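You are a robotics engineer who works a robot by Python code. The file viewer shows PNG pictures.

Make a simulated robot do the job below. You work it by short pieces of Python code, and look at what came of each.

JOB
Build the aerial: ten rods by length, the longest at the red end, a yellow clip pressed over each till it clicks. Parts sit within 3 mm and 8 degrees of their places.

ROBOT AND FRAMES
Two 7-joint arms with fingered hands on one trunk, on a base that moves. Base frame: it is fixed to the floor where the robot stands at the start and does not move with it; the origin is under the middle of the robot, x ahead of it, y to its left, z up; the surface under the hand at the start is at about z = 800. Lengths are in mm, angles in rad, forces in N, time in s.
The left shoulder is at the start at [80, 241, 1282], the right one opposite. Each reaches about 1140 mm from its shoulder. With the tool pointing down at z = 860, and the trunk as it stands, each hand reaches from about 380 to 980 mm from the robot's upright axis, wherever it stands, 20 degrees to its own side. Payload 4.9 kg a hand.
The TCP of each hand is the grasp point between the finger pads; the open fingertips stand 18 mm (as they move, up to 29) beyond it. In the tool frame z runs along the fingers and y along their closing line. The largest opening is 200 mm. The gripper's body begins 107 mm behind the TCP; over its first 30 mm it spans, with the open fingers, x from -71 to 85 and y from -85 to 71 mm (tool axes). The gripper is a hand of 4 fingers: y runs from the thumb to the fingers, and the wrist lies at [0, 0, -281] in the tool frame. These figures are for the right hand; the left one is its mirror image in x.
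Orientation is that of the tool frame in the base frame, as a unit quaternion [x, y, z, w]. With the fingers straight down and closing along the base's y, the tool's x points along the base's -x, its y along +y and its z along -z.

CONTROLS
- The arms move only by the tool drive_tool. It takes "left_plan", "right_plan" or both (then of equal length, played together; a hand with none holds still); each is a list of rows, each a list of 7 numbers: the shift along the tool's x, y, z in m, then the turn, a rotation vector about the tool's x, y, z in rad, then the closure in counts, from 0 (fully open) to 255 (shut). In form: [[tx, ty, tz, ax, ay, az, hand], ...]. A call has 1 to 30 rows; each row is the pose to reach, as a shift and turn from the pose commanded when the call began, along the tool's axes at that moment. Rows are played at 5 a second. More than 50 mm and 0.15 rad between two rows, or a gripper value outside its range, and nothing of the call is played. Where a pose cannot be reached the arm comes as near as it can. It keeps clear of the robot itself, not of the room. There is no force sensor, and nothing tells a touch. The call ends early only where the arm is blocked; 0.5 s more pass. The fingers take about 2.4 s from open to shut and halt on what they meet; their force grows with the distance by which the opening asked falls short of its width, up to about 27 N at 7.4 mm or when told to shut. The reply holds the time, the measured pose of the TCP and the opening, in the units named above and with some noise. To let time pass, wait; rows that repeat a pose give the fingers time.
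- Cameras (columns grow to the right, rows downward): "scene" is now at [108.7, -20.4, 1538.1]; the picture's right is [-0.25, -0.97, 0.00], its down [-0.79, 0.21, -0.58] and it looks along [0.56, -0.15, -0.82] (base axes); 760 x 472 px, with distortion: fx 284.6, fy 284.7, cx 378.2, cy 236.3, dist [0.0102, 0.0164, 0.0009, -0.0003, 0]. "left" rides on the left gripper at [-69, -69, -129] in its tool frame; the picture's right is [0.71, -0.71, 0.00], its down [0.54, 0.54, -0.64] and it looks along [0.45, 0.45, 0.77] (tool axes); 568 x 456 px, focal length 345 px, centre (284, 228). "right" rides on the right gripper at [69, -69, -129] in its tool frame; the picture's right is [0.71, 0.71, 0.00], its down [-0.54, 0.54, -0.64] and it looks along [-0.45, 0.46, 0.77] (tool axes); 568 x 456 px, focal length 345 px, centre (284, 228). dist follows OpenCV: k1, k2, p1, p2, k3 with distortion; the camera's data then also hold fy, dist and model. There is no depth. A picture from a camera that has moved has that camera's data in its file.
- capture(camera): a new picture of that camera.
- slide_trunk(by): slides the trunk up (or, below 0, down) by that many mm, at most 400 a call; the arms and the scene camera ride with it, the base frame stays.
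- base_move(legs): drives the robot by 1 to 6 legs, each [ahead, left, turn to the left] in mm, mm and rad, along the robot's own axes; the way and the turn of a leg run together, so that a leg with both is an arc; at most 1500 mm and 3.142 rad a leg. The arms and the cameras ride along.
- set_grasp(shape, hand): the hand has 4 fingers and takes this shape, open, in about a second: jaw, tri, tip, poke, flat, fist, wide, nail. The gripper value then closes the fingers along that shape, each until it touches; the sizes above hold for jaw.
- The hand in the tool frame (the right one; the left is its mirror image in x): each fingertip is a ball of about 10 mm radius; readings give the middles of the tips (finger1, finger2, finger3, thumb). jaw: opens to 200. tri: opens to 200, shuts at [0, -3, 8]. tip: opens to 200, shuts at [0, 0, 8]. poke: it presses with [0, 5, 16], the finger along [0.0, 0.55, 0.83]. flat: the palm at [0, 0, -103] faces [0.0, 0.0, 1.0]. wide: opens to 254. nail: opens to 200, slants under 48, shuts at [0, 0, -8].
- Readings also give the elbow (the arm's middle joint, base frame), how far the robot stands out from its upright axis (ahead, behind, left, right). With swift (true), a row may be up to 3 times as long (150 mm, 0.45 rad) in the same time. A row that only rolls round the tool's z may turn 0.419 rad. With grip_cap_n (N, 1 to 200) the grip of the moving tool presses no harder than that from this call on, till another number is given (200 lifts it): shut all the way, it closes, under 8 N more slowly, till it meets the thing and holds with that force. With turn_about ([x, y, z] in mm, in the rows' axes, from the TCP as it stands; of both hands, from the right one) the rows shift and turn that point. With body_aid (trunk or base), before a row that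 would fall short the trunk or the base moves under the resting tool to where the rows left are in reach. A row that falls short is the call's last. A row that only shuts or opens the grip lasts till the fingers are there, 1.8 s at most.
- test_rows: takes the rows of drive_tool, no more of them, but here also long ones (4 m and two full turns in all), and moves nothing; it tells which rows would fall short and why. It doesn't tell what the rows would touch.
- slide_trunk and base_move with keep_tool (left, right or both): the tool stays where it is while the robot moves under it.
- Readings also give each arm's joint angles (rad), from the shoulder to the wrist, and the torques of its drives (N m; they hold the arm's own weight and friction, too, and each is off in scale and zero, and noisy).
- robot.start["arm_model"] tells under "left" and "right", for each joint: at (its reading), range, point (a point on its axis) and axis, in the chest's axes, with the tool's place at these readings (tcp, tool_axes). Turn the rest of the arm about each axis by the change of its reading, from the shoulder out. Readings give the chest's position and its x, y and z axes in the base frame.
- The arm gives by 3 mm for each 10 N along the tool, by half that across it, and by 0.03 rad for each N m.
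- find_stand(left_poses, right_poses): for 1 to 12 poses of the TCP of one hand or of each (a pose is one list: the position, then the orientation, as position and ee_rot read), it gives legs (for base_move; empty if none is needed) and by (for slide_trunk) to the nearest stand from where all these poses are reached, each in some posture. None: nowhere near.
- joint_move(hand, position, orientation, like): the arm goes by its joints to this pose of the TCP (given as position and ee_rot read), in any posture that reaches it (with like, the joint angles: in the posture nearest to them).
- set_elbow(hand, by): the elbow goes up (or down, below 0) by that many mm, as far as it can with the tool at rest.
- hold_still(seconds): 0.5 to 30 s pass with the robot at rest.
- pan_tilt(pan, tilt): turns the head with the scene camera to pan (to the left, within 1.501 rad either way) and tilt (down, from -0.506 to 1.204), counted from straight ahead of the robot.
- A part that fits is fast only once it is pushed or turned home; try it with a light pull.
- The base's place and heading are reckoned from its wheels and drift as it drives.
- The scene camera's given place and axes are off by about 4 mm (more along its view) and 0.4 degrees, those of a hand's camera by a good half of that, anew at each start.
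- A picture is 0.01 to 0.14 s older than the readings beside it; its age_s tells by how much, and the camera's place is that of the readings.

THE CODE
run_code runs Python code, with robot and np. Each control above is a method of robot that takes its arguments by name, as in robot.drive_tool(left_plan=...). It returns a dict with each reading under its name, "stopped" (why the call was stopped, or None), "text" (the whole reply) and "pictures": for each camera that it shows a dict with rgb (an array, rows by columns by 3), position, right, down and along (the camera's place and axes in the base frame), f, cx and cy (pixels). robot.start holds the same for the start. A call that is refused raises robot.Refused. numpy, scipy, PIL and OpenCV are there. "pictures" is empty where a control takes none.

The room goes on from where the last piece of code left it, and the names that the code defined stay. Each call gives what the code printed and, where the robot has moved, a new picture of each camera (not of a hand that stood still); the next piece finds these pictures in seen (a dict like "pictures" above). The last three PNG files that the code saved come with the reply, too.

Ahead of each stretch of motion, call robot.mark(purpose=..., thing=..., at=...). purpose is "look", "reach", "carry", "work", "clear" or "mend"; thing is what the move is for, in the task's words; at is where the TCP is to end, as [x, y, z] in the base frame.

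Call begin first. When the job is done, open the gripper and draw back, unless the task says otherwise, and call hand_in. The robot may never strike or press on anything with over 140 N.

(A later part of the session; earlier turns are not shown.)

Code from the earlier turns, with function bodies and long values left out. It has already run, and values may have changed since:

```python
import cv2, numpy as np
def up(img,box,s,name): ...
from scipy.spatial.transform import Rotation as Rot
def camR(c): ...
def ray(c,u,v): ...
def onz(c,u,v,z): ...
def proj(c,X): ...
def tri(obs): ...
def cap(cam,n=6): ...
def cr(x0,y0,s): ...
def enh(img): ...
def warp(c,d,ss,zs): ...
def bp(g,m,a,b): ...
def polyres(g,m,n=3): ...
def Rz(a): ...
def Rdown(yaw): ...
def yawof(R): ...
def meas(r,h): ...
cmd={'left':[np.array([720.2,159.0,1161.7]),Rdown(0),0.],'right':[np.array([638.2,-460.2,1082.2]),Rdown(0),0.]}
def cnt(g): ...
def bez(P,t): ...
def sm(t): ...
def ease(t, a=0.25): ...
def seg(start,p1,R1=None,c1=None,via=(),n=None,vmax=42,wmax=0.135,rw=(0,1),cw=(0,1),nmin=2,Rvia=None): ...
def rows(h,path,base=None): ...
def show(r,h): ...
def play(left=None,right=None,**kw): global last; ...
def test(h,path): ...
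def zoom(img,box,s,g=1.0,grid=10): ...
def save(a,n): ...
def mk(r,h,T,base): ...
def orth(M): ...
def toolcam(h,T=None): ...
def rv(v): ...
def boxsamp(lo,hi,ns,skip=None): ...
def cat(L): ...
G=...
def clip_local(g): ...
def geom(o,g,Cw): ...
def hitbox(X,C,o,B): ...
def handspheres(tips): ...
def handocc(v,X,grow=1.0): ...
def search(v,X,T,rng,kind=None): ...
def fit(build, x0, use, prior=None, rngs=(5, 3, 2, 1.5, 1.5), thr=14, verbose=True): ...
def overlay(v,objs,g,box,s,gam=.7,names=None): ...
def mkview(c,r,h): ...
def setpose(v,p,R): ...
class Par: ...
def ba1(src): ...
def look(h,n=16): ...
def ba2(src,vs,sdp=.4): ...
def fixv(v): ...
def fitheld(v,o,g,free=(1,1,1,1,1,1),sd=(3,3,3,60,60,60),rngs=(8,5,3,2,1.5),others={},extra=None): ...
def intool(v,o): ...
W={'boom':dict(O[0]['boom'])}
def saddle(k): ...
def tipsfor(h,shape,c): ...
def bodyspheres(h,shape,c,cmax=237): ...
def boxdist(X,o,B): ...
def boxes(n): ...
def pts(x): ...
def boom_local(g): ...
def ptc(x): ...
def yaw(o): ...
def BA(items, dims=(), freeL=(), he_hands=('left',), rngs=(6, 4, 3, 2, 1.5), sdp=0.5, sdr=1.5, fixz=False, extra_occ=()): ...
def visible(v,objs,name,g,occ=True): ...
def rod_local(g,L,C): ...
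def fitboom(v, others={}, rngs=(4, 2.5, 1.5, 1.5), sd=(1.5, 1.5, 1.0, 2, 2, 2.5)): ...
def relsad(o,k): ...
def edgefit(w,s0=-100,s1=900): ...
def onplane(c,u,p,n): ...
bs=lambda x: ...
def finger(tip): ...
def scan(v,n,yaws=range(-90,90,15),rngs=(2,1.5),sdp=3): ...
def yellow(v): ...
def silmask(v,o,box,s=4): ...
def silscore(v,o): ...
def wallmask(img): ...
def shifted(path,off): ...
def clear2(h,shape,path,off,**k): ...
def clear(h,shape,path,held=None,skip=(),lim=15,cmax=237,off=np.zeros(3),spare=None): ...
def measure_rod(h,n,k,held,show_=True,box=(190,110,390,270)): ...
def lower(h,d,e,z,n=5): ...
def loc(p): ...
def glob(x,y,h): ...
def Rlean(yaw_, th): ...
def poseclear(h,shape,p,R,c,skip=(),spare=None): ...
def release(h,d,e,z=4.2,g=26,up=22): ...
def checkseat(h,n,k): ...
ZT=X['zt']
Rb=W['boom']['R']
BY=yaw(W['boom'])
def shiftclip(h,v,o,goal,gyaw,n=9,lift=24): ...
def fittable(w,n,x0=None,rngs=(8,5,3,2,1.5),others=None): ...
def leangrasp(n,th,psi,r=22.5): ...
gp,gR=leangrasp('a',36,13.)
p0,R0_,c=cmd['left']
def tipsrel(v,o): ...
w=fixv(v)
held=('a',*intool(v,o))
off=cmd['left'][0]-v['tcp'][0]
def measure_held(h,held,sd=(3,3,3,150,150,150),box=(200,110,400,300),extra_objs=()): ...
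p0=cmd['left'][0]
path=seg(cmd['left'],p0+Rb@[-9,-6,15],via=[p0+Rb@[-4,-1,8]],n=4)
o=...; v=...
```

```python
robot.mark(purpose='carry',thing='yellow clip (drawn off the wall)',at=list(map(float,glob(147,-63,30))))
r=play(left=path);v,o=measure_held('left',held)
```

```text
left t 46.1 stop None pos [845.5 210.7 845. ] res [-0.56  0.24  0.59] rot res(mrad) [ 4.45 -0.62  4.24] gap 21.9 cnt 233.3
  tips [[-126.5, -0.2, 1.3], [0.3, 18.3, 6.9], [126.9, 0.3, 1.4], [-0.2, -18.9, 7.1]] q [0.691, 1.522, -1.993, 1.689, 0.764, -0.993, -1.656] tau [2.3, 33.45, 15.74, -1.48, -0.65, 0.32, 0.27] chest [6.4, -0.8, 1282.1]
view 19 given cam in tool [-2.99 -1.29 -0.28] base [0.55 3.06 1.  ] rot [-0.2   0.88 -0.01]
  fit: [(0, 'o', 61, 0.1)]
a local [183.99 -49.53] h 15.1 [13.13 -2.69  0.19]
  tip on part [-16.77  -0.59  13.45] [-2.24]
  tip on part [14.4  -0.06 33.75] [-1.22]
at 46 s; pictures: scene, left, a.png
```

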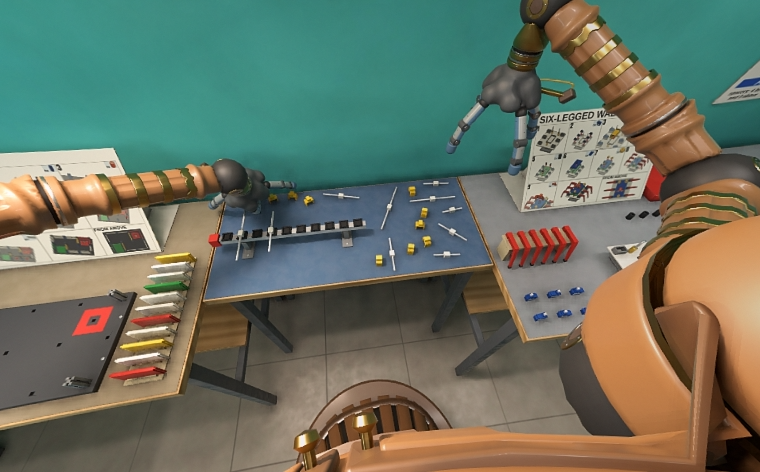

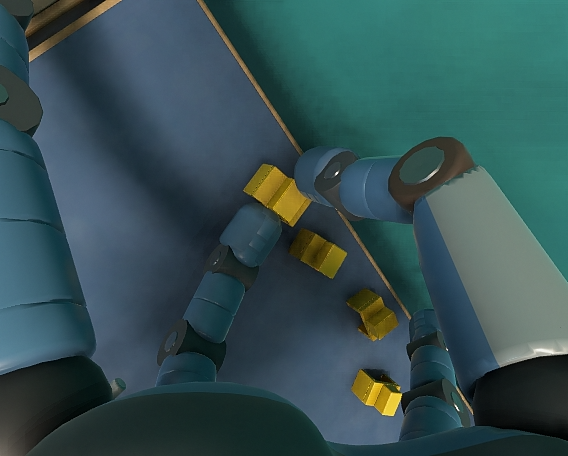

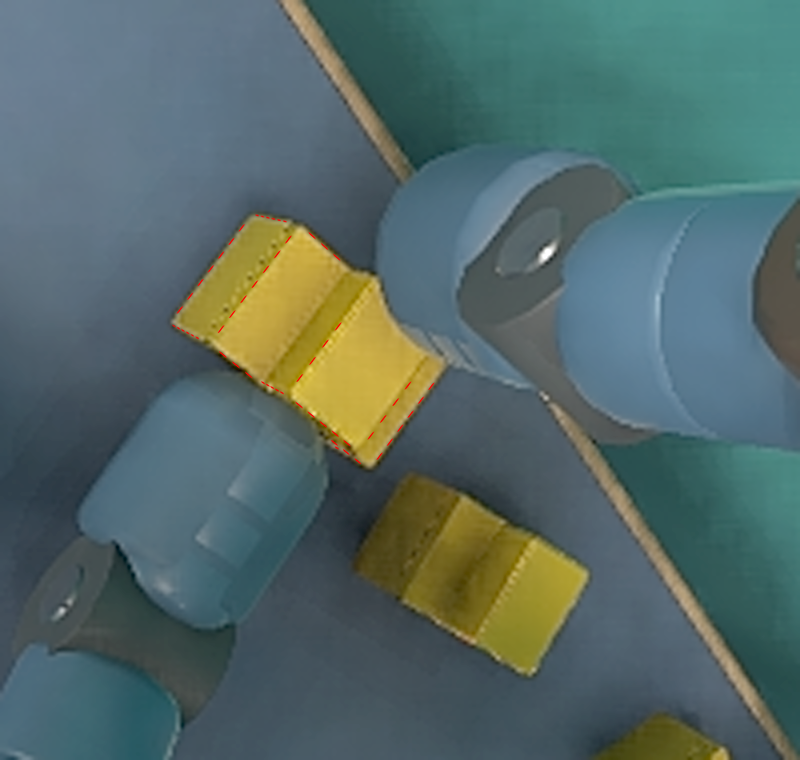

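```python
def setdown(h,v,o,goal,gyaw,n=7,lift0=3,lift1=16):
    p,R=v['tcp'];p0,R0_,c=cmd[h];dR=Rz(gyaw-yaw(o));p1=p0+(goal+dR@(p-o['p'])-p)
    return seg(cmd[h],p1,dR@R0_,via=[p0+[0,0,lift0]+.45*(p1-p0)*[1,1,0],p1+[0,0,lift1]],n=n,rw=(0,.85)),p0-p
W['a']=o;held=('a',*intool(v,o))
path,off=setdown('left',v,o,glob(147,-63,.2),BY,lift1=20)
if clear('left','tip',path,held,off=off,spare=(124,2))>0:
    path+=[[path[-1][0],path[-1][1],cnt(26)]]
    robot.mark(purpose='carry',thing='yellow clip (drawn off the wall)',at=list(map(float,path[-1][0])))
    r=play(left=path)
    v=look('left');w=fixv(v);W['a']=fittable(w,'a',[*glob(147,-63,0)[:2],BY],rngs=(6,4,2,1.5));tipsrel(v,W['a'])
    save(overlay(w,dict(a=W['a']),G,(200,110,400,300),4),'a.png')
    print('b',loc(W['b']['p']),yaw(W['b'])-BY)
    for th in (32,33,34,35):
        for ps in (10,12,14,16):
            gp,gR=leangrasp('b',th,ps);print(th,ps,poseclear('left','tip',gp,gR,cnt(25),skip='b'))
```

```text
left rows 7 clearance {'wall': (9.6, 0, (124, 0, 2)), 'table': (-0.1, 6, (-12, 16, 21)), 'c': (6.5, 0, (124, 0, 2)), 'A': (5.4, 6, (-19, 48, -122)), 'd': (12.0, 6, (146, 0, -11)), 'boom': (11.6, 6, (0, 52, -122))}
left t 48.6 stop None pos [808.2 203.5 830.4] res [0.57 0.43 0.87] rot res(mrad) [-5.3   2.17 -1.93] gap 25.0 cnt 221.8
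  tips [[-136.7, 0.1, -6.0], [-0.8, 22.6, 7.7], [136.5, -0.1, -5.5], [-0.2, -21.9, 7.9]] q [0.777, 1.532, -2.046, 1.792, 0.728, -0.838, -1.803] tau [2.18, 32.27, 15.42, -1.01, -0.55, 0.47, 0.3] chest [6.2, -0.6, 1282.1]
view 20 given cam in tool [-1.94 -1.29 -0.97] base [0.71 1.88 1.53] rot [3.31 2.92 0.04]
  fit: [(0, 'a', 105, 0.18)]
a [814.74 202.49  -6.81] local [148.06 -63.28] 0.1
  tip on part [-20.4    1.     9.98] [2.11]
  tip on part [15.76  0.32 35.92] [1.32]
b [186.02 -99.32 -64.86] 18.616242513768057
32 10 {'wall': 2.3, 'table': 0.7, 'J': 2.9}
32 12 {'wall': 2.4, 'table': 0.7, 'J': 2.1}
32 14 {'wall': 2.6, 'table': 0.7, 'J': 2.4}
32 16 {'wall': -2.4, 'table': 0.7, 'J': 3.3}
33 10 {'wall': 3.8, 'table': 0.7, 'J': 1.5}
33 12 {'wall': 4.0, 'table': 0.7, 'J': 0.6}
33 14 {'wall': 3.1, 'table': 0.7, 'J': 0.9}
33 16 {'wall': -1.9, 'table': 0.7, 'J': 1.7}
34 10 {'wall': 5.5, 'table': 0.7, 'J': -0.3}
34 12 {'wall': 5.6, 'table': 0.7, 'J': -1.4}
34 14 {'wall': 3.6, 'table': 0.7, 'J': -1.1}
34 16 {'wall': -1.5, 'table': 0.7, 'J': -0.2}
35 10 {'wall': 7.1, 'table': 0.7, 'J': -2.0}
35 12 {'wall': 7.2, 'table': 0.7, 'J': -3.3}
35 14 {'wall': 4.0, 'table': 0.7, 'J': -3.0}
35 16 {'wall': -1.0, 'table': 0.7, 'J': -2.0}
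at 49 s; pictures: scene, left, a.png
```

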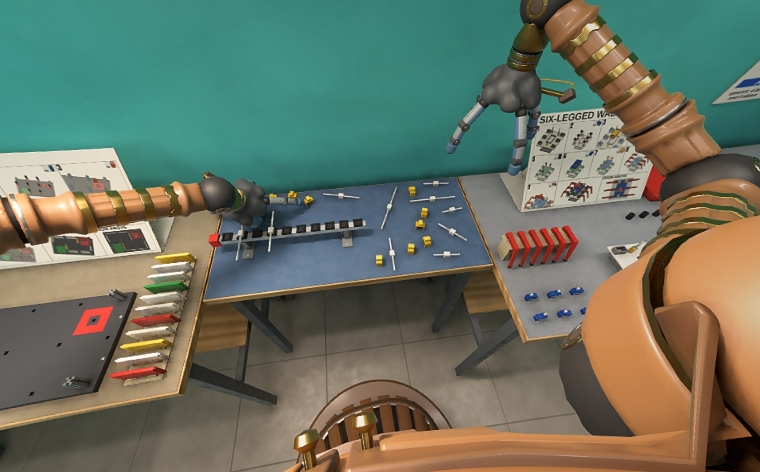

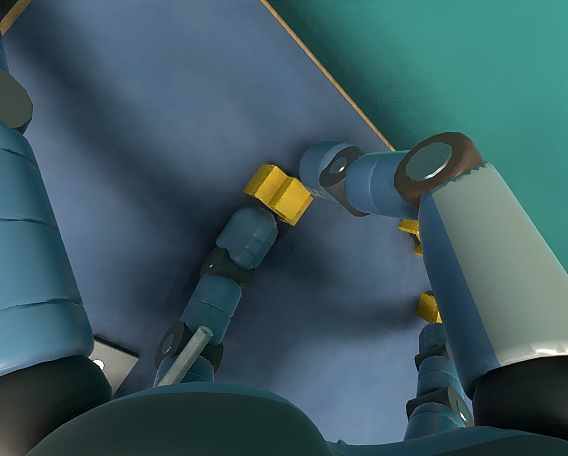

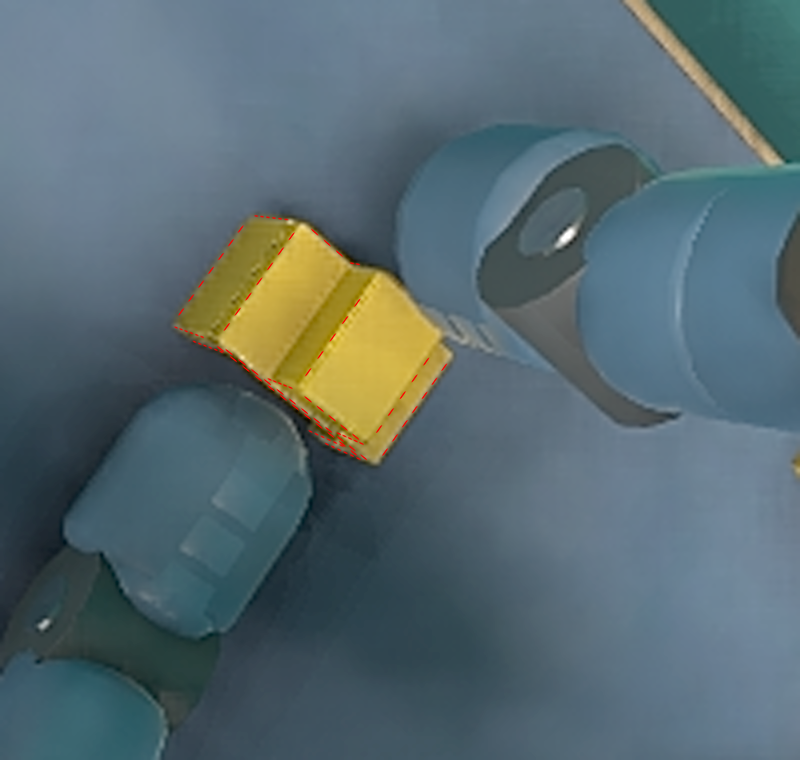

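```python
def leangrasp(n,th,psi,r=22.5,rho=0,nh=9.9):
    R=Rlean(BY+psi+90,th);dn=Rz(BY+psi)[:,0];N=W[n]['p']-dn*19.3+[0,0,nh];c=N-R[:,1]*r
    sk=np.radians(psi-(yaw(W[n])-BY))
    R=R@Rot.from_euler('y',rho,degrees=True).as_matrix();return c-R[:,2]*8.1,R
res=[]
for th in (31,32,33,34,35):
    for ps in (14,16,18):
        for rho in (-10,-8,-6,-4,0,4,8):
            gp,gR=leangrasp('b',th,ps,rho=rho);c=poseclear('left','tip',gp,gR,cnt(25),skip='b');c.pop('table')
            res.append((min(list(c.values())+[12]),th,ps,rho,c))
res.sort(key=lambda t:-t[0])
for x in res[:8]:print(x)
res=[]
for th in (32,33,34,35,36):
    for ps in (-12,-10):
        for rho in (-8,-4,0,4,8):
            gp,gR=leangrasp('c',th,ps,rho=rho);c=poseclear('left','tip',gp,gR,cnt(25),skip='bc');c.pop('table')
            res.append((min(list(c.values())+[12]),th,ps,rho,c))
res.sort(key=lambda t:-t[0])
for x in res[:8]:print(x)
print(loc(W['d']['p']),yaw(W['d'])-BY,loc(W['B']['p']),yaw(W['B'])-BY)
```

```text
(5.2, 33, 14, 8, {'wall': 5.6, 'J': 5.2})
(4.0, 32, 14, 8, {'wall': 4.0, 'J': 6.3})
(4.0, 32, 16, 8, {'wall': 4.5, 'J': 4.0})
(3.9, 34, 14, 8, {'wall': 7.0, 'J': 3.9})
(3.1, 31, 18, 8, {'wall': 3.1, 'J': 3.7})
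(3.0, 31, 16, 8, {'wall': 3.0, 'J': 5.2})
(2.9, 35, 14, 8, {'wall': 7.9, 'J': 2.9})
(2.8, 32, 14, 4, {'wall': 3.3, 'J': 2.8})
(4.8, 36, -12, -8, {'wall': 4.8, 'B': 8.3, 'J': 9.8})
(4.6, 36, -12, -4, {'wall': 4.6, 'J': 7.5})
(4.6, 36, -10, -8, {'wall': 4.6, 'B': 5.6, 'J': 11.5})
(4.4, 36, -10, -4, {'wall': 4.4, 'J': 8.0})
(4.3, 36, -12, 0, {'wall': 4.3, 'J': 5.6})
(4.2, 36, -10, 0, {'wall': 4.2, 'J': 6.7})
(3.9, 35, -12, -8, {'wall': 3.9, 'B': 8.0, 'J': 11.6})
(3.7, 35, -12, -4, {'wall': 3.7, 'J': 9.5})
[ 159.19 -222.08  -64.86] 27.727352992655145 [ 172.41 -332.92  -64.86] -105.57607824634917
at 49 s; pictures: none, as the robot has not moved
```

```python
off=np.array([0.,-1.5,-.6]);gp,gR=leangrasp('b',33,14,rho=8);p0,R0_,c=cmd['left']
path=seg(cmd['left'],gp+off,gR,cnt(25.5),via=[p0-R0_[:,2]*40,p0+[10,-5,62],gp+off+[-8,2,50],gp+off-gR[:,2]*30],n=14,rw=(.2,.8),cw=(0,.01))
for q in path:q[2]=c
if clear('left','tip',path,off=off)>0:
    robot.mark(purpose='reach',thing='second yellow clip by the wall',at=list(map(float,gp)))
    r=play(left=path)
    v=look('left');w=fixv(v);o=fittable(w,'b',rngs=(5,3,2,1.5));tipsrel(v,o)
    save(overlay(w,dict(b=o),G,(200,110,400,300),4),'a.png')
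```

```text
left rows 14 clearance {'table': (-0.3, 13, (0, 23, 7)), 'boom': (11.8, 1, (0, 57, -100)), 'A': (6.1, 0, (-19, 48, -122)), 'a': (2.0, 0, (0, -23, 7)), 'd': (13.1, 0, (146, 0, -11)), 'J': (4.6, 12, (0, 58, -93)), 'b': (1.6, 13, (0, 23, 7)), 'wall': (5.2, 13, (0, -64, -46))}
left t 51.8 stop None pos [843.3 162.7 829.6] res [0.13 1.54 0.39] rot res(mrad) [3.29 3.98 1.82] gap 26.5 cnt 221.8
  tips [[-143.3, 0.5, -11.8], [-0.6, 22.9, 7.5], [144.0, -1.1, -11.8], [-0.6, -22.6, 8.0]] q [0.667, 1.489, -1.977, 1.655, 0.84, -0.88, -1.705] tau [2.58, 32.37, 16.43, -1.36, -0.51, 0.65, 0.19] chest [6.5, -0.9, 1282.2]
view 21 given cam in tool [-1.84 -0.75 -0.71] base [0.14 1.95 0.79] rot [ 0.31 -0.6  -1.71]
  fit: [(0, 'b', 75, 0.11)]
b [848.03 161.37  10.97] local [ 186.07 -100.07] 17.9
  tip on part [-19.57   2.84   9.95] [1.35]
  tip on part [18.85  0.12 34.18] [2.36]
at 52 s; pictures: scene, left, a.png
```

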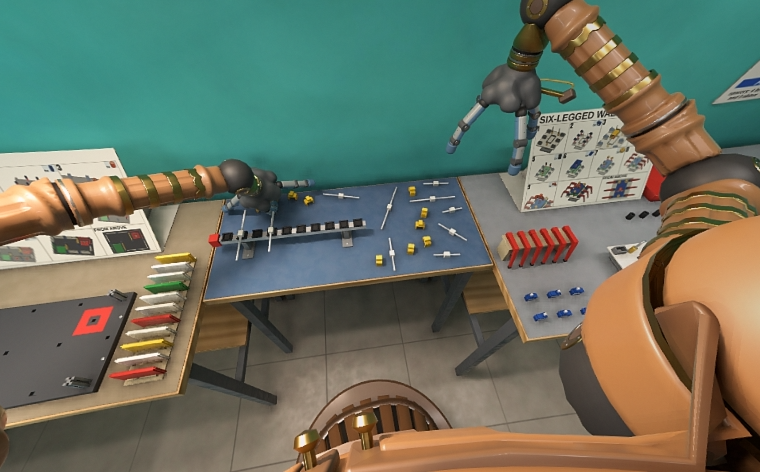

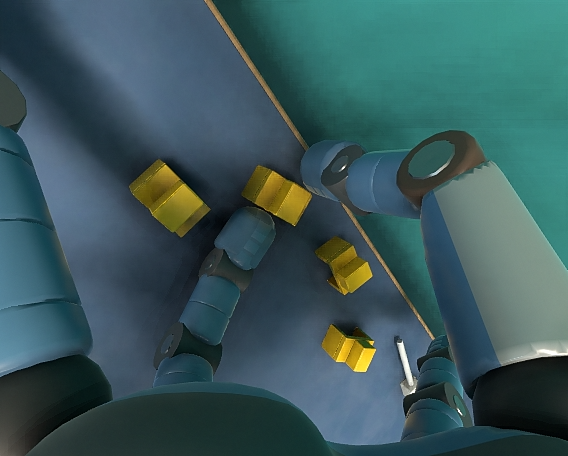

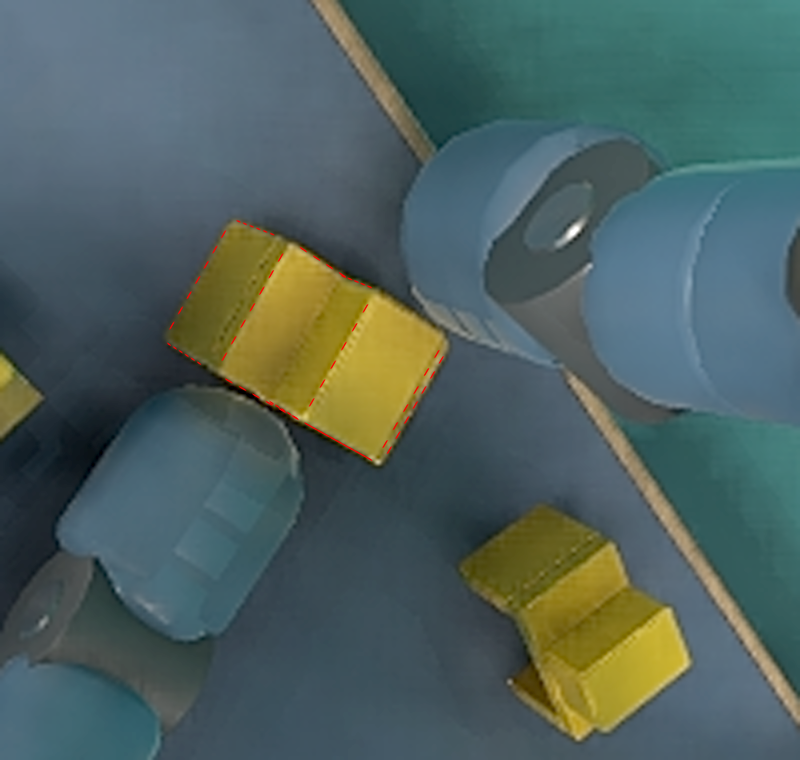

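```python
def pinch_and_shift(n,v,o,goal,gyaw,lift=22,N=9):
    p,R=v['tcp'];tp=np.array([o['R'].T@(p+R@t-o['p']) for t in (v['tips'][1],v['tips'][3])]).mean(0)
    W[n]=o;p0,R0_,c=cmd['left'];sh=o['R']@np.clip(np.array([-1.2,0,21.3])-tp,-1.5,1.5);print('shift',sh)
    r=play(left=[[p0+sh,R0_,cnt(17)]]*2,grip_cap_n=4)
    v=look('left');w=fixv(v)
    o=fitheld(w,W[n],G,rngs=(6,4,2,1.5),sd=(3,3,.7,150,150,150));print(o['p']-W[n]['p'],Rot.from_matrix(W[n]['R'].T@o['R']).as_euler('ZYX',degrees=True));tipsrel(v,o)
    save(overlay(w,{n:o},G,(200,110,400,300),4),'a.png')
    p,R=v['tcp'];far=o['R'].T@(p+R@v['tips'][3]-o['p']);W[n]=o
    if not(r['left_finger_gap']>19.5 and far[0]>13):print('grip doubtful');return v,o
    held=(n,*intool(v,o));path,off=shiftclip('left',v,o,goal,gyaw,n=N,lift=lift)
    if clear('left','tip',path,held,off=off,spare=(126,1))<0:print('not run');return v,o
    path+=[[path[-1][0],path[-1][1],cnt(26)]]
    robot.mark(purpose='carry',thing='yellow clip (drawn off the wall)',at=list(map(float,path[-1][0])))
    r=play(left=path)
    v=look('left');w=fixv(v);W[n]=fittable(w,n,[*goal[:2],gyaw],rngs=(6,4,2,1.5));tipsrel(v,W[n])
    save(overlay(w,{n:W[n]},G,(200,110,400,300),4),'b.png');return v,W[n]
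v,o=pinch_and_shift('b',v,o,glob(147,-105,.2),BY,lift=18)
```

```text
shift [-0.55 -1.61 -0.77]
left t 52.6 stop None pos [841.5 160.9 828.5] res [-1.12  1.35  0.06] rot res(mrad) [3.29 3.98 1.82] gap 24.6 cnt 233.3
  tips [[-138.1, 0.2, -6.5], [0.1, 18.7, 7.0], [132.1, -0.5, -1.7], [-0.1, -20.0, 6.7]] q [0.665, 1.487, -1.977, 1.656, 0.834, -0.883, -1.7] tau [2.47, 33.2, 16.48, -0.86, -0.52, 0.75, 0.18] chest [6.4, -0.9, 1282.2]
view 22 given cam in tool [-0.08 -0.98 -1.04] base [0.24 0.25 1.39] rot [-0.32 -0.68  0.81]
  fit: [(0, 'o', 62, 0.09)]
[-1.48  0.09  0.21] [-1.26 -2.12 -0.23]
  tip on part [-16.65  -0.22  12.04] [-2.1]
  tip on part [16.47 -1.58 32.01] [-0.83]
left rows 9 clearance {'wall': (10.0, 0, (0, -60, -46)), 'table': (-0.2, 8, (-14, 16, 18)), 'J': (3.1, 0, (0, 57, -100)), 'a': (12.7, 4, (-14, 16, 18)), 'A': (10.5, 8, (-36, 36, -122))}
left t 55.0 stop None pos [804.1 164.  827.9] res [-0.67  3.23 -0.53] rot res(mrad) [-0.2   4.86  0.84] gap 26.2 cnt 221.8
  tips [[-132.5, -0.6, -1.7], [-0.5, 20.0, 6.1], [131.7, -0.4, -1.2], [0.3, -20.8, 6.8]] q [0.756, 1.539, -2.039, 1.742, 0.925, -0.681, -1.988] tau [1.91, 31.76, 16.24, -1.99, -0.26, 0.97, 0.22] chest [6.3, -0.7, 1282.2]
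view 23 given cam in tool [-0.7  -0.78 -0.19] base [0.72 0.61 0.5 ] rot [-0.44 -1.24 -0.03]
  fit: [(0, 'b', 76, 0.14)]
b [808.24 163.42  -7.82] local [ 146.33 -102.85] -0.9
  tip on part [-17.71   0.05  11.02] [-0.77]
  tip on part [16.89 -1.86 32.59] [-0.17]
at 55 s; pictures: scene, left, a.png, b.png
```

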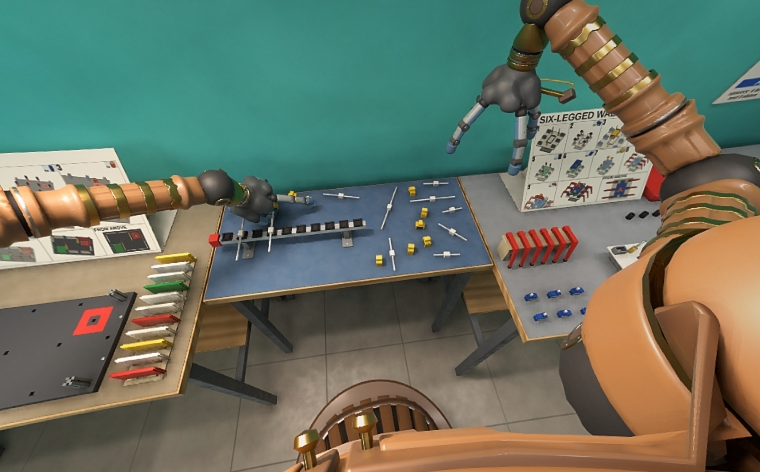

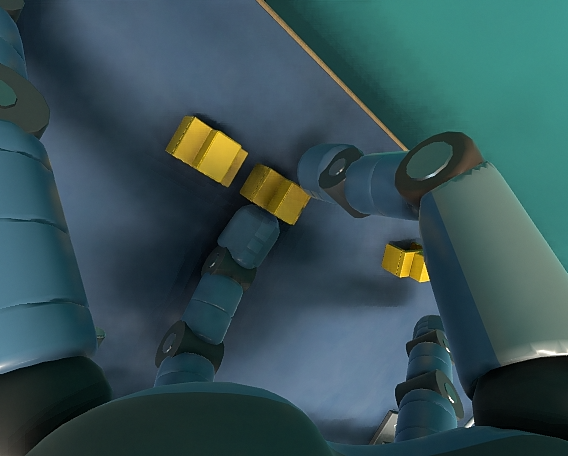

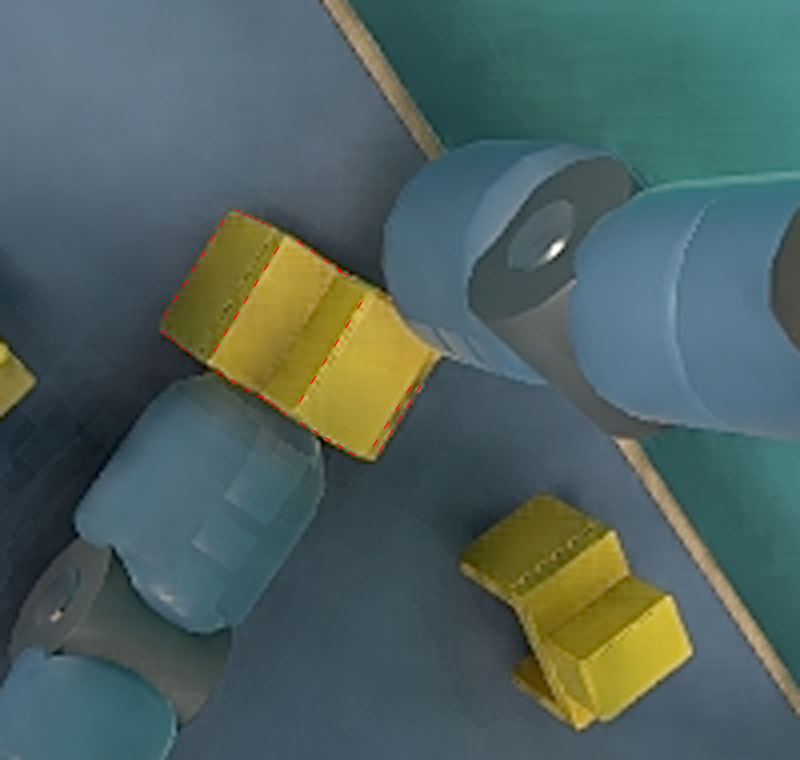

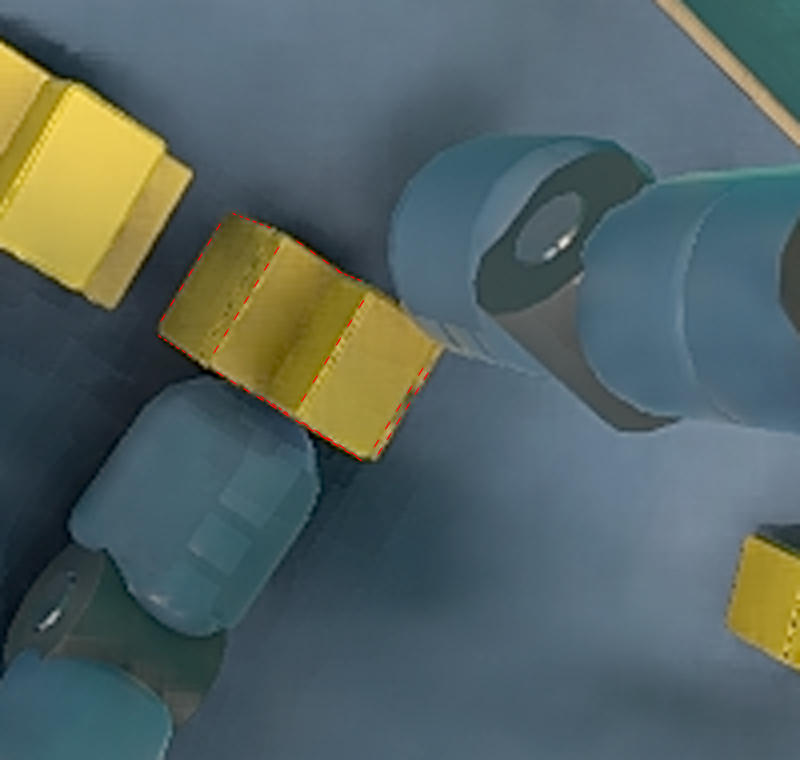

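```python
off=np.array([0.,-1.8,-.3]);gp,gR=leangrasp('c',35,-12,rho=-6);p0,R0_,c=cmd['left']
p1=[[p0+[0,0,1.5],R0_,cnt(31)]]
path=seg(p1[-1],gp+off,gR,cnt(25.5),via=[p0-R0_[:,2]*40,p0+[5,-5,75],gp+off+[-8,2,75],gp+off-gR[:,2]*34],n=15,rw=(.25,.8),cw=(.45,.5))
if clear('left','tip',p1+path,off=off,skip='b')>0 and clear('left','tip',p1+path,off=off)>-1.5:
    robot.mark(purpose='reach',thing='third yellow clip by the wall',at=list(map(float,gp)))
    r=play(left=p1);r=play(left=path)
    v=look('left');w=fixv(v);o=fittable(w,'c',rngs=(5,3,2,1.5));tipsrel(v,o)
    save(overlay(w,dict(c=o,d=W['d'],b=W['b']),G,(100,60,420,380),3),'a.png')
```

```text
left rows 16 clearance {'table': (-1.3, 0, (0, 24, 8)), 'A': (11.4, 0, (-36, 36, -122)), 'J': (2.1, 8, (0, 64, -46)), 'wall': (3.6, 15, (0, -40, -13)), 'c': (1.4, 15, (0, 22, 8)), 'B': (12.2, 15, (146, 0, -11))}
left rows 16 clearance {'table': (-1.3, 0, (0, 24, 8)), 'A': (11.4, 0, (-36, 36, -122)), 'b': (1.7, 0, (0, 24, 8)), 'J': (2.1, 8, (0, 64, -46)), 'wall': (3.6, 15, (0, -40, -13)), 'c': (1.4, 15, (0, 22, 8)), 'B': (12.2, 15, (146, 0, -11))}
left t 55.7 stop None pos [804.8 162.3 831.1] res [0.03 1.53 1.17] rot res(mrad) [-0.2   4.86  0.84] gap 30.6 cnt 215.5
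  tips [[-136.7, -0.1, -3.6], [-0.4, 23.6, 6.9], [134.6, 0.0, -3.7], [0.9, -23.4, 7.1]] q [0.756, 1.543, -2.037, 1.745, 0.927, -0.684, -1.986] tau [2.58, 32.2, 16.68, -0.75, -0.24, 0.92, 0.25] chest [6.3, -0.7, 1282.2]
left t 59.2 stop None pos [838.5  96.7 830.7] res [0.26 1.64 0.67] rot res(mrad) [ 4.37 -1.4   0.88] gap 26.8 cnt 222.5
  tips [[-144.5, -0.4, -11.7], [-0.7, 22.2, 7.9], [146.5, 0.3, -13.4], [-0.1, -24.4, 7.8]] q [0.536, 1.541, -2.049, 1.656, 0.787, -0.862, -1.887] tau [2.36, 33.76, 16.48, -2.78, -0.83, 0.57, 0.29] chest [5.4, -2.5, 1285.5]
view 24 given cam in tool [-2.18  0.37  0.75] base [ 0.72  2.13 -0.63] rot [-1.82 -0.57  1.38]
  fit: [(0, 'c', 112, 0.19)]
c [843.92  96.14 -19.33] local [ 189.87 -165.32] -12.4
  tip on part [-19.03   0.23  10.67] [0.59]
  tip on part [19.13 -0.2  37.42] [4.68]
at 59 s; pictures: scene, left, a.png
```

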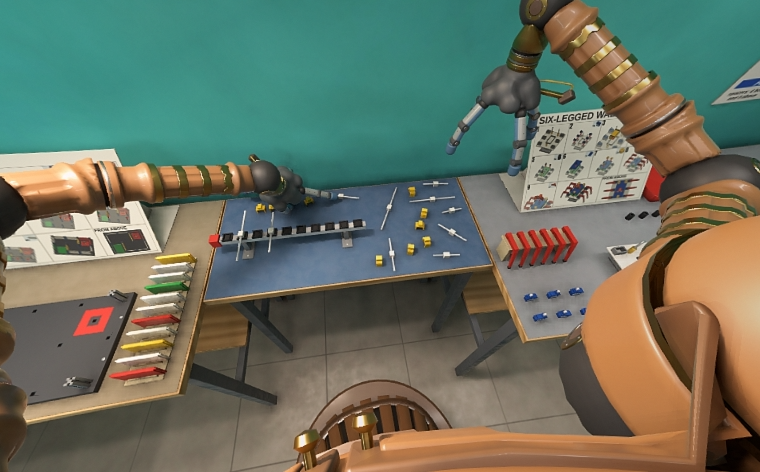

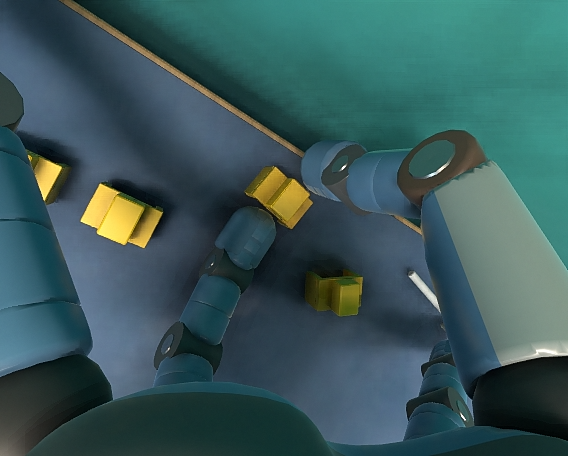

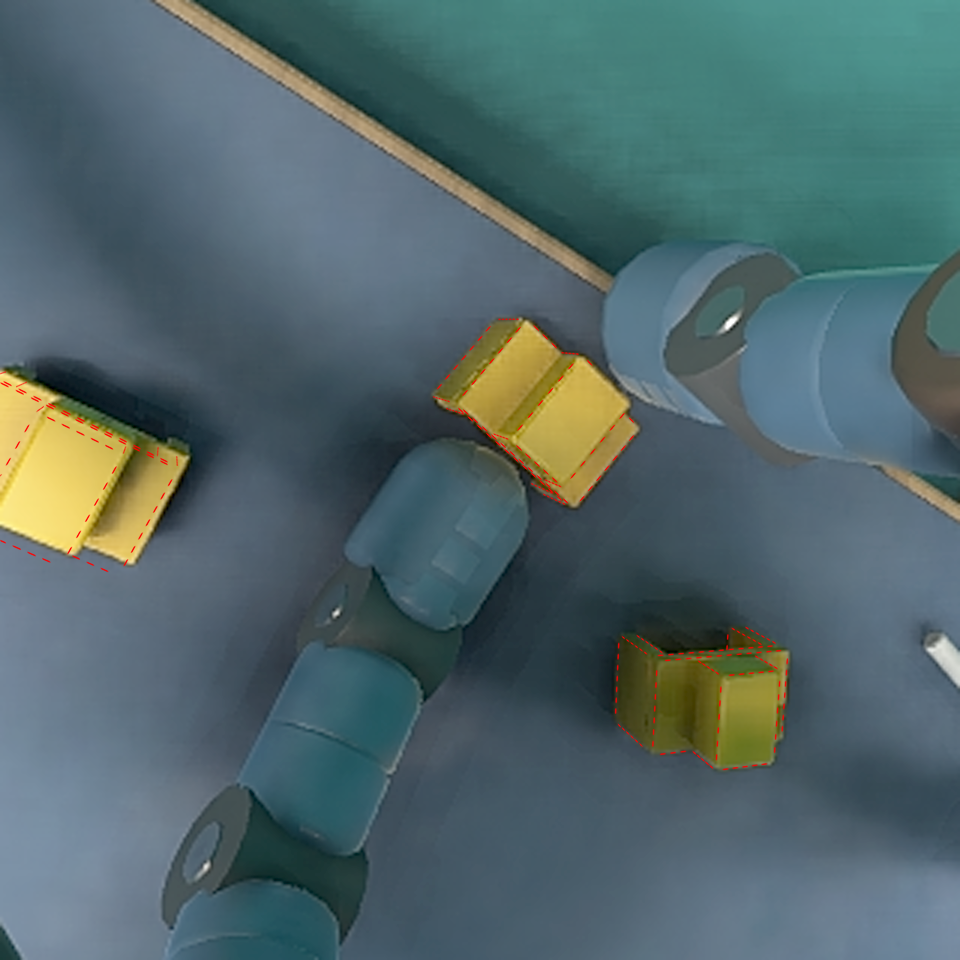

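```python
def pinch_and_shift(n,v,o,goal,gyaw,lift=22,N=9):
    p,R=v['tcp'];tp=o['R'].T@(p+R@[0,0,7.8]-o['p'])
    W[n]=o;p0,R0_,c=cmd['left'];sh=o['R']@np.clip(np.array([-1.4,0,21.6])-tp,-2,2);print('centre',tp,'shift',sh)
    r=play(left=[[p0+sh,R0_,cnt(17)]]*2,grip_cap_n=4)
    v=look('left');w=fixv(v)
    o=fitheld(w,W[n],G,rngs=(6,4,2,1.5),sd=(3,3,.7,150,150,150));print(o['p']-W[n]['p'],Rot.from_matrix(W[n]['R'].T@o['R']).as_euler('ZYX',degrees=True));tipsrel(v,o)
    p,R=v['tcp'];far=o['R'].T@(p+R@v['tips'][3]-o['p']);W[n]=o
    if not(r['left_finger_gap']>19.5 and far[0]>13):print('grip doubtful');return v,o
    held=(n,*intool(v,o));path,off=shiftclip('left',v,o,goal,gyaw,n=N,lift=lift)
    if clear('left','tip',path,held,off=off,spare=(126,1))<1:print('not run');return v,o
    path+=[[path[-1][0]+[0,0,1],path[-1][1],cnt(31)]]
    robot.mark(purpose='carry',thing='yellow clip (drawn off the wall)',at=list(map(float,path[-1][0])))
    r=play(left=path)
    v=look('left');w=fixv(v);W[n]=fittable(w,n,[*goal[:2],gyaw],rngs=(6,4,2,1.5));tipsrel(v,W[n])
    save(overlay(w,{n:W[n]},G,(200,110,400,300),4),'b.png');return v,W[n]
W['b']=fittable(w,'b',rngs=(5,3,2,1.5))
v,o=pinch_and_shift('c',v,o,glob(147,-158,.5),BY,lift=18)
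```

```text
fit: [(0, 'b', 98, 0.23)]
b [810.13 162.22  -6.46] local [ 148.35 -103.81] 0.5
centre [-0.86 -0.39 23.42] shift [-0.38  0.55 -1.82]
left t 60.0 stop None pos [836.9  97.4 828. ] res [-0.96  1.79 -0.21] rot res(mrad) [ 1.71 -1.    0.02] gap 24.3 cnt 233.3
  tips [[-138.0, 0.0, -6.2], [0.4, 19.2, 5.7], [142.0, -0.5, -10.0], [0.3, -19.9, 6.3]] q [0.538, 1.538, -2.051, 1.656, 0.784, -0.862, -1.883] tau [1.58, 33.23, 15.66, -1.75, -0.58, 0.46, 0.16] chest [5.2, -2.5, 1285.5]
view 25 given cam in tool [-1.26 -1.24 -0.5 ] base [1.01 0.92 1.22] rot [-1.42  0.74  2.79]
  fit: [(0, 'o', 94, 0.22)]
[-1.63 -0.11 -0.57] [ 1.28 -0.34 -0.17]
  tip on part [-17.91   0.01  12.05] [-0.88]
  tip on part [14.57 -0.43 33.82] [-1.06]
left rows 9 clearance {'wall': (8.4, 0, (0, -36, -13)), 'table': (0.2, 0, (-10, 16, 21)), 'B': (9.4, 0, (126, 0, 1)), 'J': (8.5, 0, (-19, 48, -122)), 'A': (10.7, 8, (-113, 0, -47)), 'boom': (12.4, 8, (0, 52, -122))}
left t 62.5 stop None pos [797.2 108.5 830.9] res [-0.46  1.4   0.62] rot res(mrad) [ 2.62 -0.84 -1.14] gap 26.2 cnt 215.5
  tips [[-134.7, -0.5, -4.3], [-0.2, 20.5, 7.2], [127.0, 0.0, 1.3], [-0.1, -21.5, 7.5]] q [0.555, 1.517, -2.028, 1.77, 0.719, -1.07, -1.656] tau [2.57, 32.26, 15.78, -0.79, -0.71, 0.17, 0.18] chest [5.3, -2.5, 1285.5]
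view 26 given cam in tool [-2.52 -2.89 -0.13] base [2.46 2.17 1.98] rot [-1.98  2.8   1.34]
  fit: [(0, 'c', 99, 0.17)]
c [803.97 108.49  -8.24] local [ 148.72 -157.89] -1.3
  tip on part [-19.4   -0.04  12.36] [0.51]
  tip on part [15.17  0.04 36.22] [1.21]
at 63 s; pictures: scene, left, b.png
```

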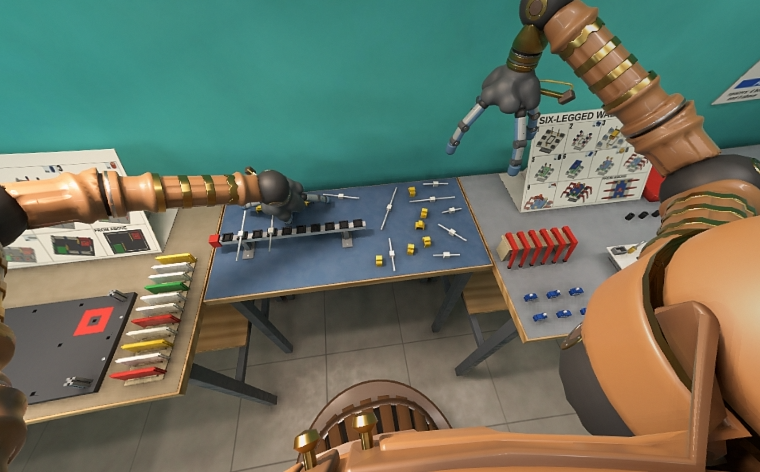

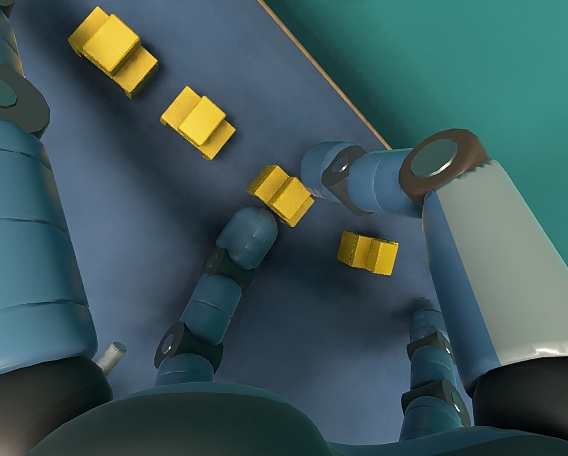

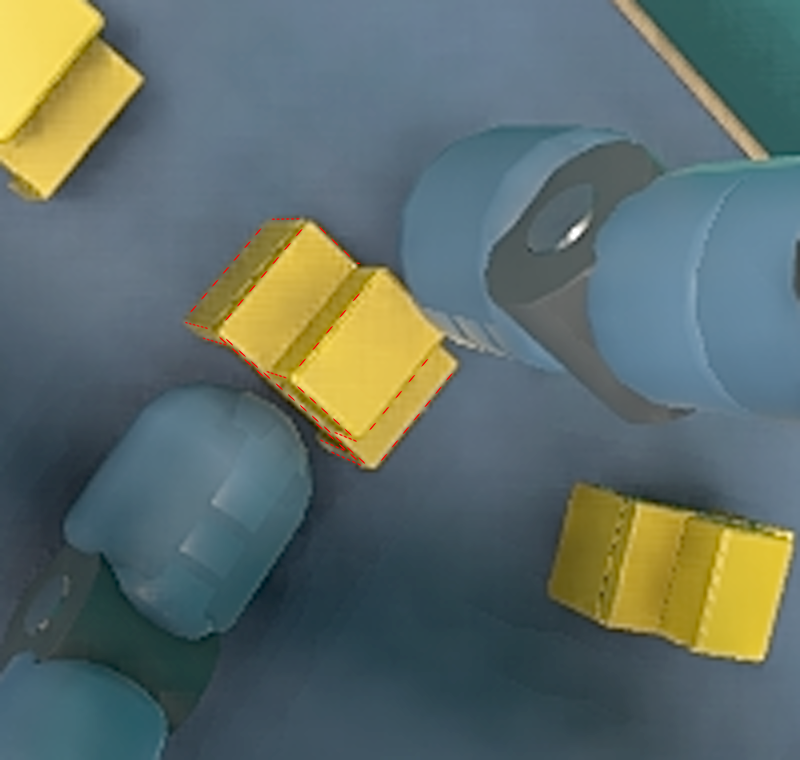

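```python
for n in 'abd':W[n]=fittable(fixv(v),n,rngs=(5,3,2,1.5))
res=[]
for th in (30,33):
    for ps in (24,26,28):
        for rho in (0,4,8):
            gp,gR=leangrasp('d',th,ps,rho=rho);c=poseclear('left','tip',gp,gR,cnt(25),skip='d');c.pop('table')
            res.append((min(list(c.values())+[12]),th,ps,rho,c))
res.sort(key=lambda t:-t[0])
for x in res[:6]:print(x)
off=np.array([0.,-1.6,-.5]);gp,gR=leangrasp('d',33,26,rho=6);p0,R0_,c=cmd['left']
path=seg(cmd['left'],gp+off,gR,cnt(25.5),via=[p0-R0_[:,2]*45,p0+[5,-5,85],gp+off+[-8,2,85],gp+off-gR[:,2]*38],n=15,rw=(.25,.8),cw=(.45,.5))
clear('left','tip',path,off=off)
```

```text
fit: [(0, 'a', 113, 0.19)]
a [813.61 203.12  -6.7 ] local [146.86 -62.79] 0.2
  fit: [(0, 'b', 100, 0.21)]
b [809.45 161.48  -6.61] local [ 147.76 -104.63] 0.3
  fit: [(0, 'd', 79, 0.12)]
d [805.79  43.05  20.34] local [ 158.43 -222.63] 27.3
(7.6, 30, 24, 8, {'J': 7.6})
(6.1, 30, 24, 4, {'wall': 9.6, 'J': 6.1})
(5.7, 33, 24, 8, {'J': 5.7})
(5.6, 30, 26, 8, {'wall': 10.4, 'J': 5.6})
(4.1, 30, 24, 0, {'wall': 4.3, 'J': 4.1})
(4.1, 30, 28, 8, {'wall': 5.7, 'J': 4.1})
left rows 15 clearance {'table': (-0.5, 0, (0, 25, 8)), 'boom': (14.2, 1, (0, 58, -100)), 'A': (10.5, 1, (-117, 0, -42)), 'c': (4.9, 0, (0, 25, 8)), 'J': (-5.4, 11, (-113, 0, -47)), 'd': (1.4, 14, (0, 22, 8)), 'wall': (9.5, 14, (146, 0, -11))}
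at 63 s; pictures: none, as the robot has not moved
```

```python
gp,gR=leangrasp('d',30,24,rho=6)
path=seg(cmd['left'],gp+off,gR,cnt(26.5),via=[p0-R0_[:,2]*40,p0+[10,-5,75],gp+off+[2,0,70],gp+off+[0,0,35]],n=14,rw=(.25,.85),cw=(.45,.5))
if clear('left','tip',path,off=off,skip='d')>3 and clear('left','tip',path,off=off)>.5:
    robot.mark(purpose='reach',thing='fourth yellow clip by the wall',at=list(map(float,gp)))
    r=play(left=path)
    v=look('left');w=fixv(v);o=fittable(w,'d',rngs=(5,3,2,1.5));tipsrel(v,o)
    save(overlay(w,dict(d=o,c=W['c'],B=W['B']),G,(100,60,450,380),3),'a.png')
```

```text
left rows 14 clearance {'table': (-0.5, 0, (0, 25, 8)), 'boom': (14.3, 1, (0, 58, -100)), 'A': (10.7, 1, (-117, 0, -42)), 'c': (4.9, 0, (0, 25, 8)), 'J': (6.5, 11, (-108, 0, -52)), 'wall': (12.3, 11, (146, 0, -11))}
left rows 14 clearance {'table': (-0.5, 0, (0, 25, 8)), 'boom': (14.3, 1, (0, 58, -100)), 'A': (10.7, 1, (-117, 0, -42)), 'c': (4.9, 0, (0, 25, 8)), 'd': (0.7, 10, (0, 23, 8)), 'J': (6.5, 11, (-108, 0, -52)), 'wall': (12.3, 11, (146, 0, -11))}
left t 65.9 stop None pos [801.1  42.6 828.4] res [-0.77  1.46 -0.15] rot res(mrad) [ 5.4  -0.59 -0.61] gap 26.1 cnt 221.2
  tips [[-140.3, 0.0, -8.6], [0.5, 22.9, 8.6], [146.5, 0.2, -12.3], [0.2, -22.8, 7.9]] q [0.428, 1.443, -1.915, 1.644, 0.836, -1.18, -1.401] tau [2.21, 33.07, 16.01, -0.25, -0.63, 0.3, 0.19] chest [6.1, -2.4, 1284.7]
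view 27 given cam in tool [ 0.3  -2.15 -1.54] base [1.07 0.18 2.43] rot [-1.57 -0.63 -2.97]
  fit: [(0, 'd', 68, 0.11)]
d [805.65  43.63  20.73] local [ 158.22 -222.07] 27.7
  tip on part [-20.21   0.35   8.62] [2.49]
  tip on part [18.92 -1.93 32.13] [1.35]
at 66 s; pictures: scene, left, a.png
```

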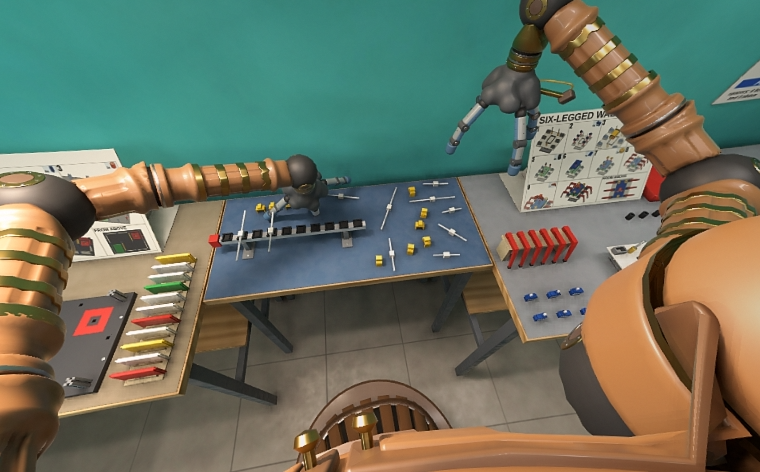

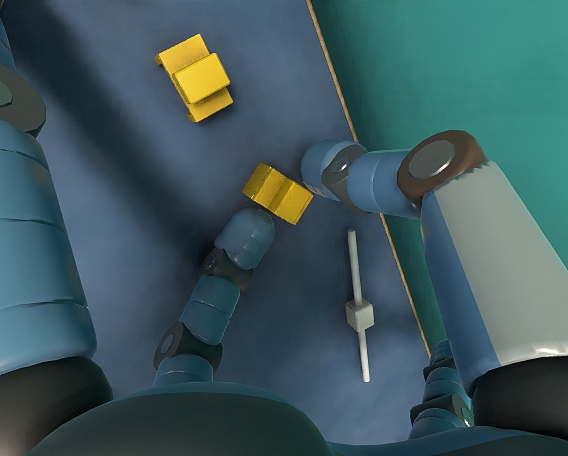

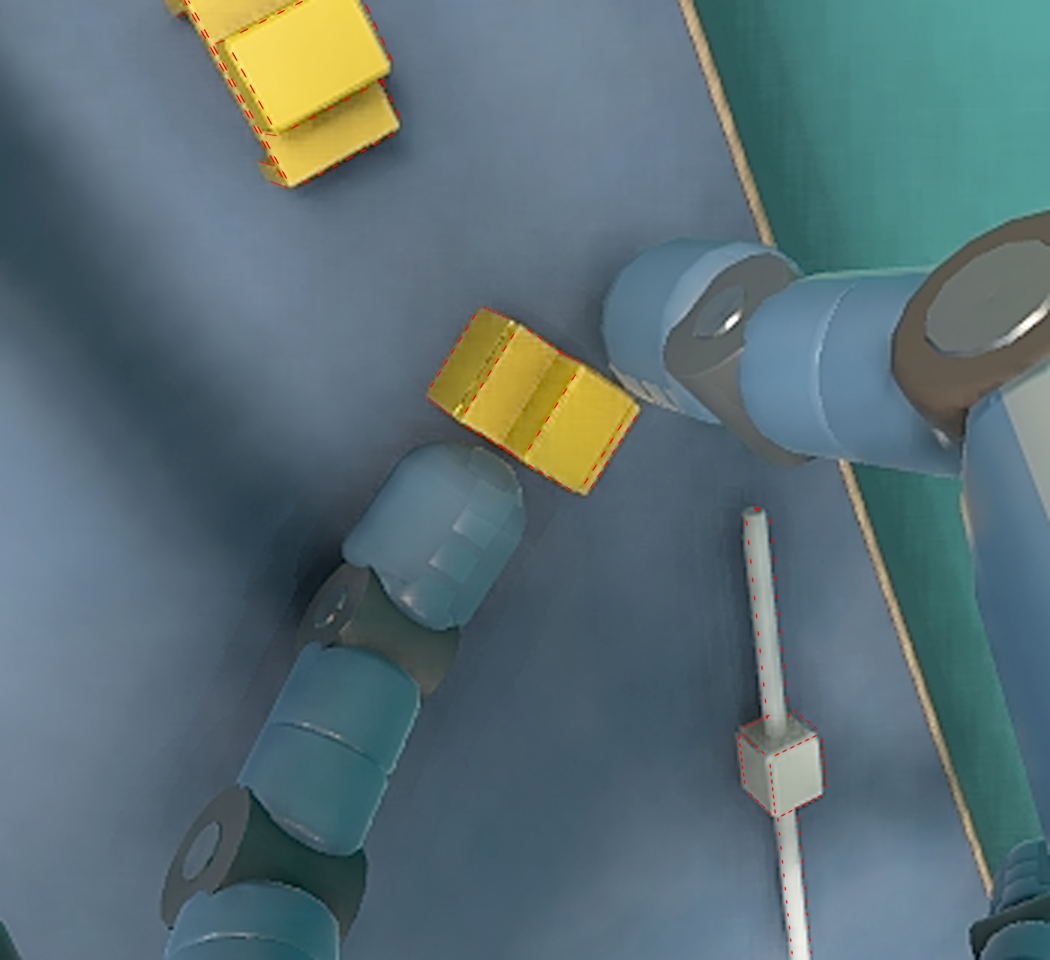

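```python
W['B']=fittable(w,'B',rngs=(4,3,2,1.5))
v,o=pinch_and_shift('d',v,o,glob(145,-222,.5),BY+17,lift=4,N=5)
```

```text
fit: [(0, 'B', 102, 0.16)]
B [ 805.75  -67.28 -112.39] local [ 171.72 -332.16] -105.5
centre [-0.78 -0.39 20.76] shift [-0.72  0.14  0.84]
left t 66.7 stop None pos [800.5  42.7 829.3] res [-0.65  1.42 -0.1 ] rot res(mrad) [ 7.68 -1.79 -2.92] gap 22.5 cnt 233.3
  tips [[-141.4, 0.4, -8.8], [0.0, 18.4, 6.8], [141.6, 0.2, -9.2], [-0.3, -18.1, 6.8]] q [0.429, 1.445, -1.915, 1.649, 0.836, -1.182, -1.401] tau [1.91, 32.44, 15.87, -0.31, -0.64, 0.18, 0.27] chest [6.1, -2.3, 1284.7]
view 28 given cam in tool [-2.57 -2.19  0.12] base [1.26 3.04 0.79] rot [-3.64  1.31 -1.4 ]
  fit: [(0, 'o', 56, 0.11)]
[1.17 0.77 0.16] [-0.84 -6.63  0.33]
  tip on part [-17.38   0.68  15.2 ] [-1.67]
  tip on part [16.04 -0.71 29.8 ] [-2.24]
left rows 5 clearance {'wall': (14.8, 0, (146, 0, -11)), 'table': (-0.3, 4, (-13, 14, 21)), 'J': (4.4, 4, (-93, 0, -68)), 'b': (13.8, 3, (-126, 0, 1))}
left t 68.4 stop None pos [785.6  43.6 830.3] res [-1.07  0.31 -0.43] rot res(mrad) [-1.82  4.43 -3.37] gap 25.6 cnt 215.5
  tips [[-129.2, -0.3, 0.2], [0.3, 19.7, 6.6], [126.9, 0.1, 2.5], [0.6, -21.4, 7.1]] q [0.492, 1.461, -1.937, 1.717, 0.836, -1.084, -1.536] tau [2.49, 32.78, 16.73, -0.43, -0.55, 0.29, 0.29] chest [6.1, -2.2, 1284.7]
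view 29 given cam in tool [-2.35 -1.87 -0.26] base [1.32 2.55 0.94] rot [0.02 0.23 2.6 ]
  fit: [(0, 'd', 68, 0.14)]
d [792.09  43.46   8.91] local [ 144.78 -223.88] 15.8
  tip on part [-20.28   0.59  13.93] [1.23]
  tip on part [15.61 -0.91 33.91] [-0.29]
at 68 s; pictures: scene, left, b.png
```

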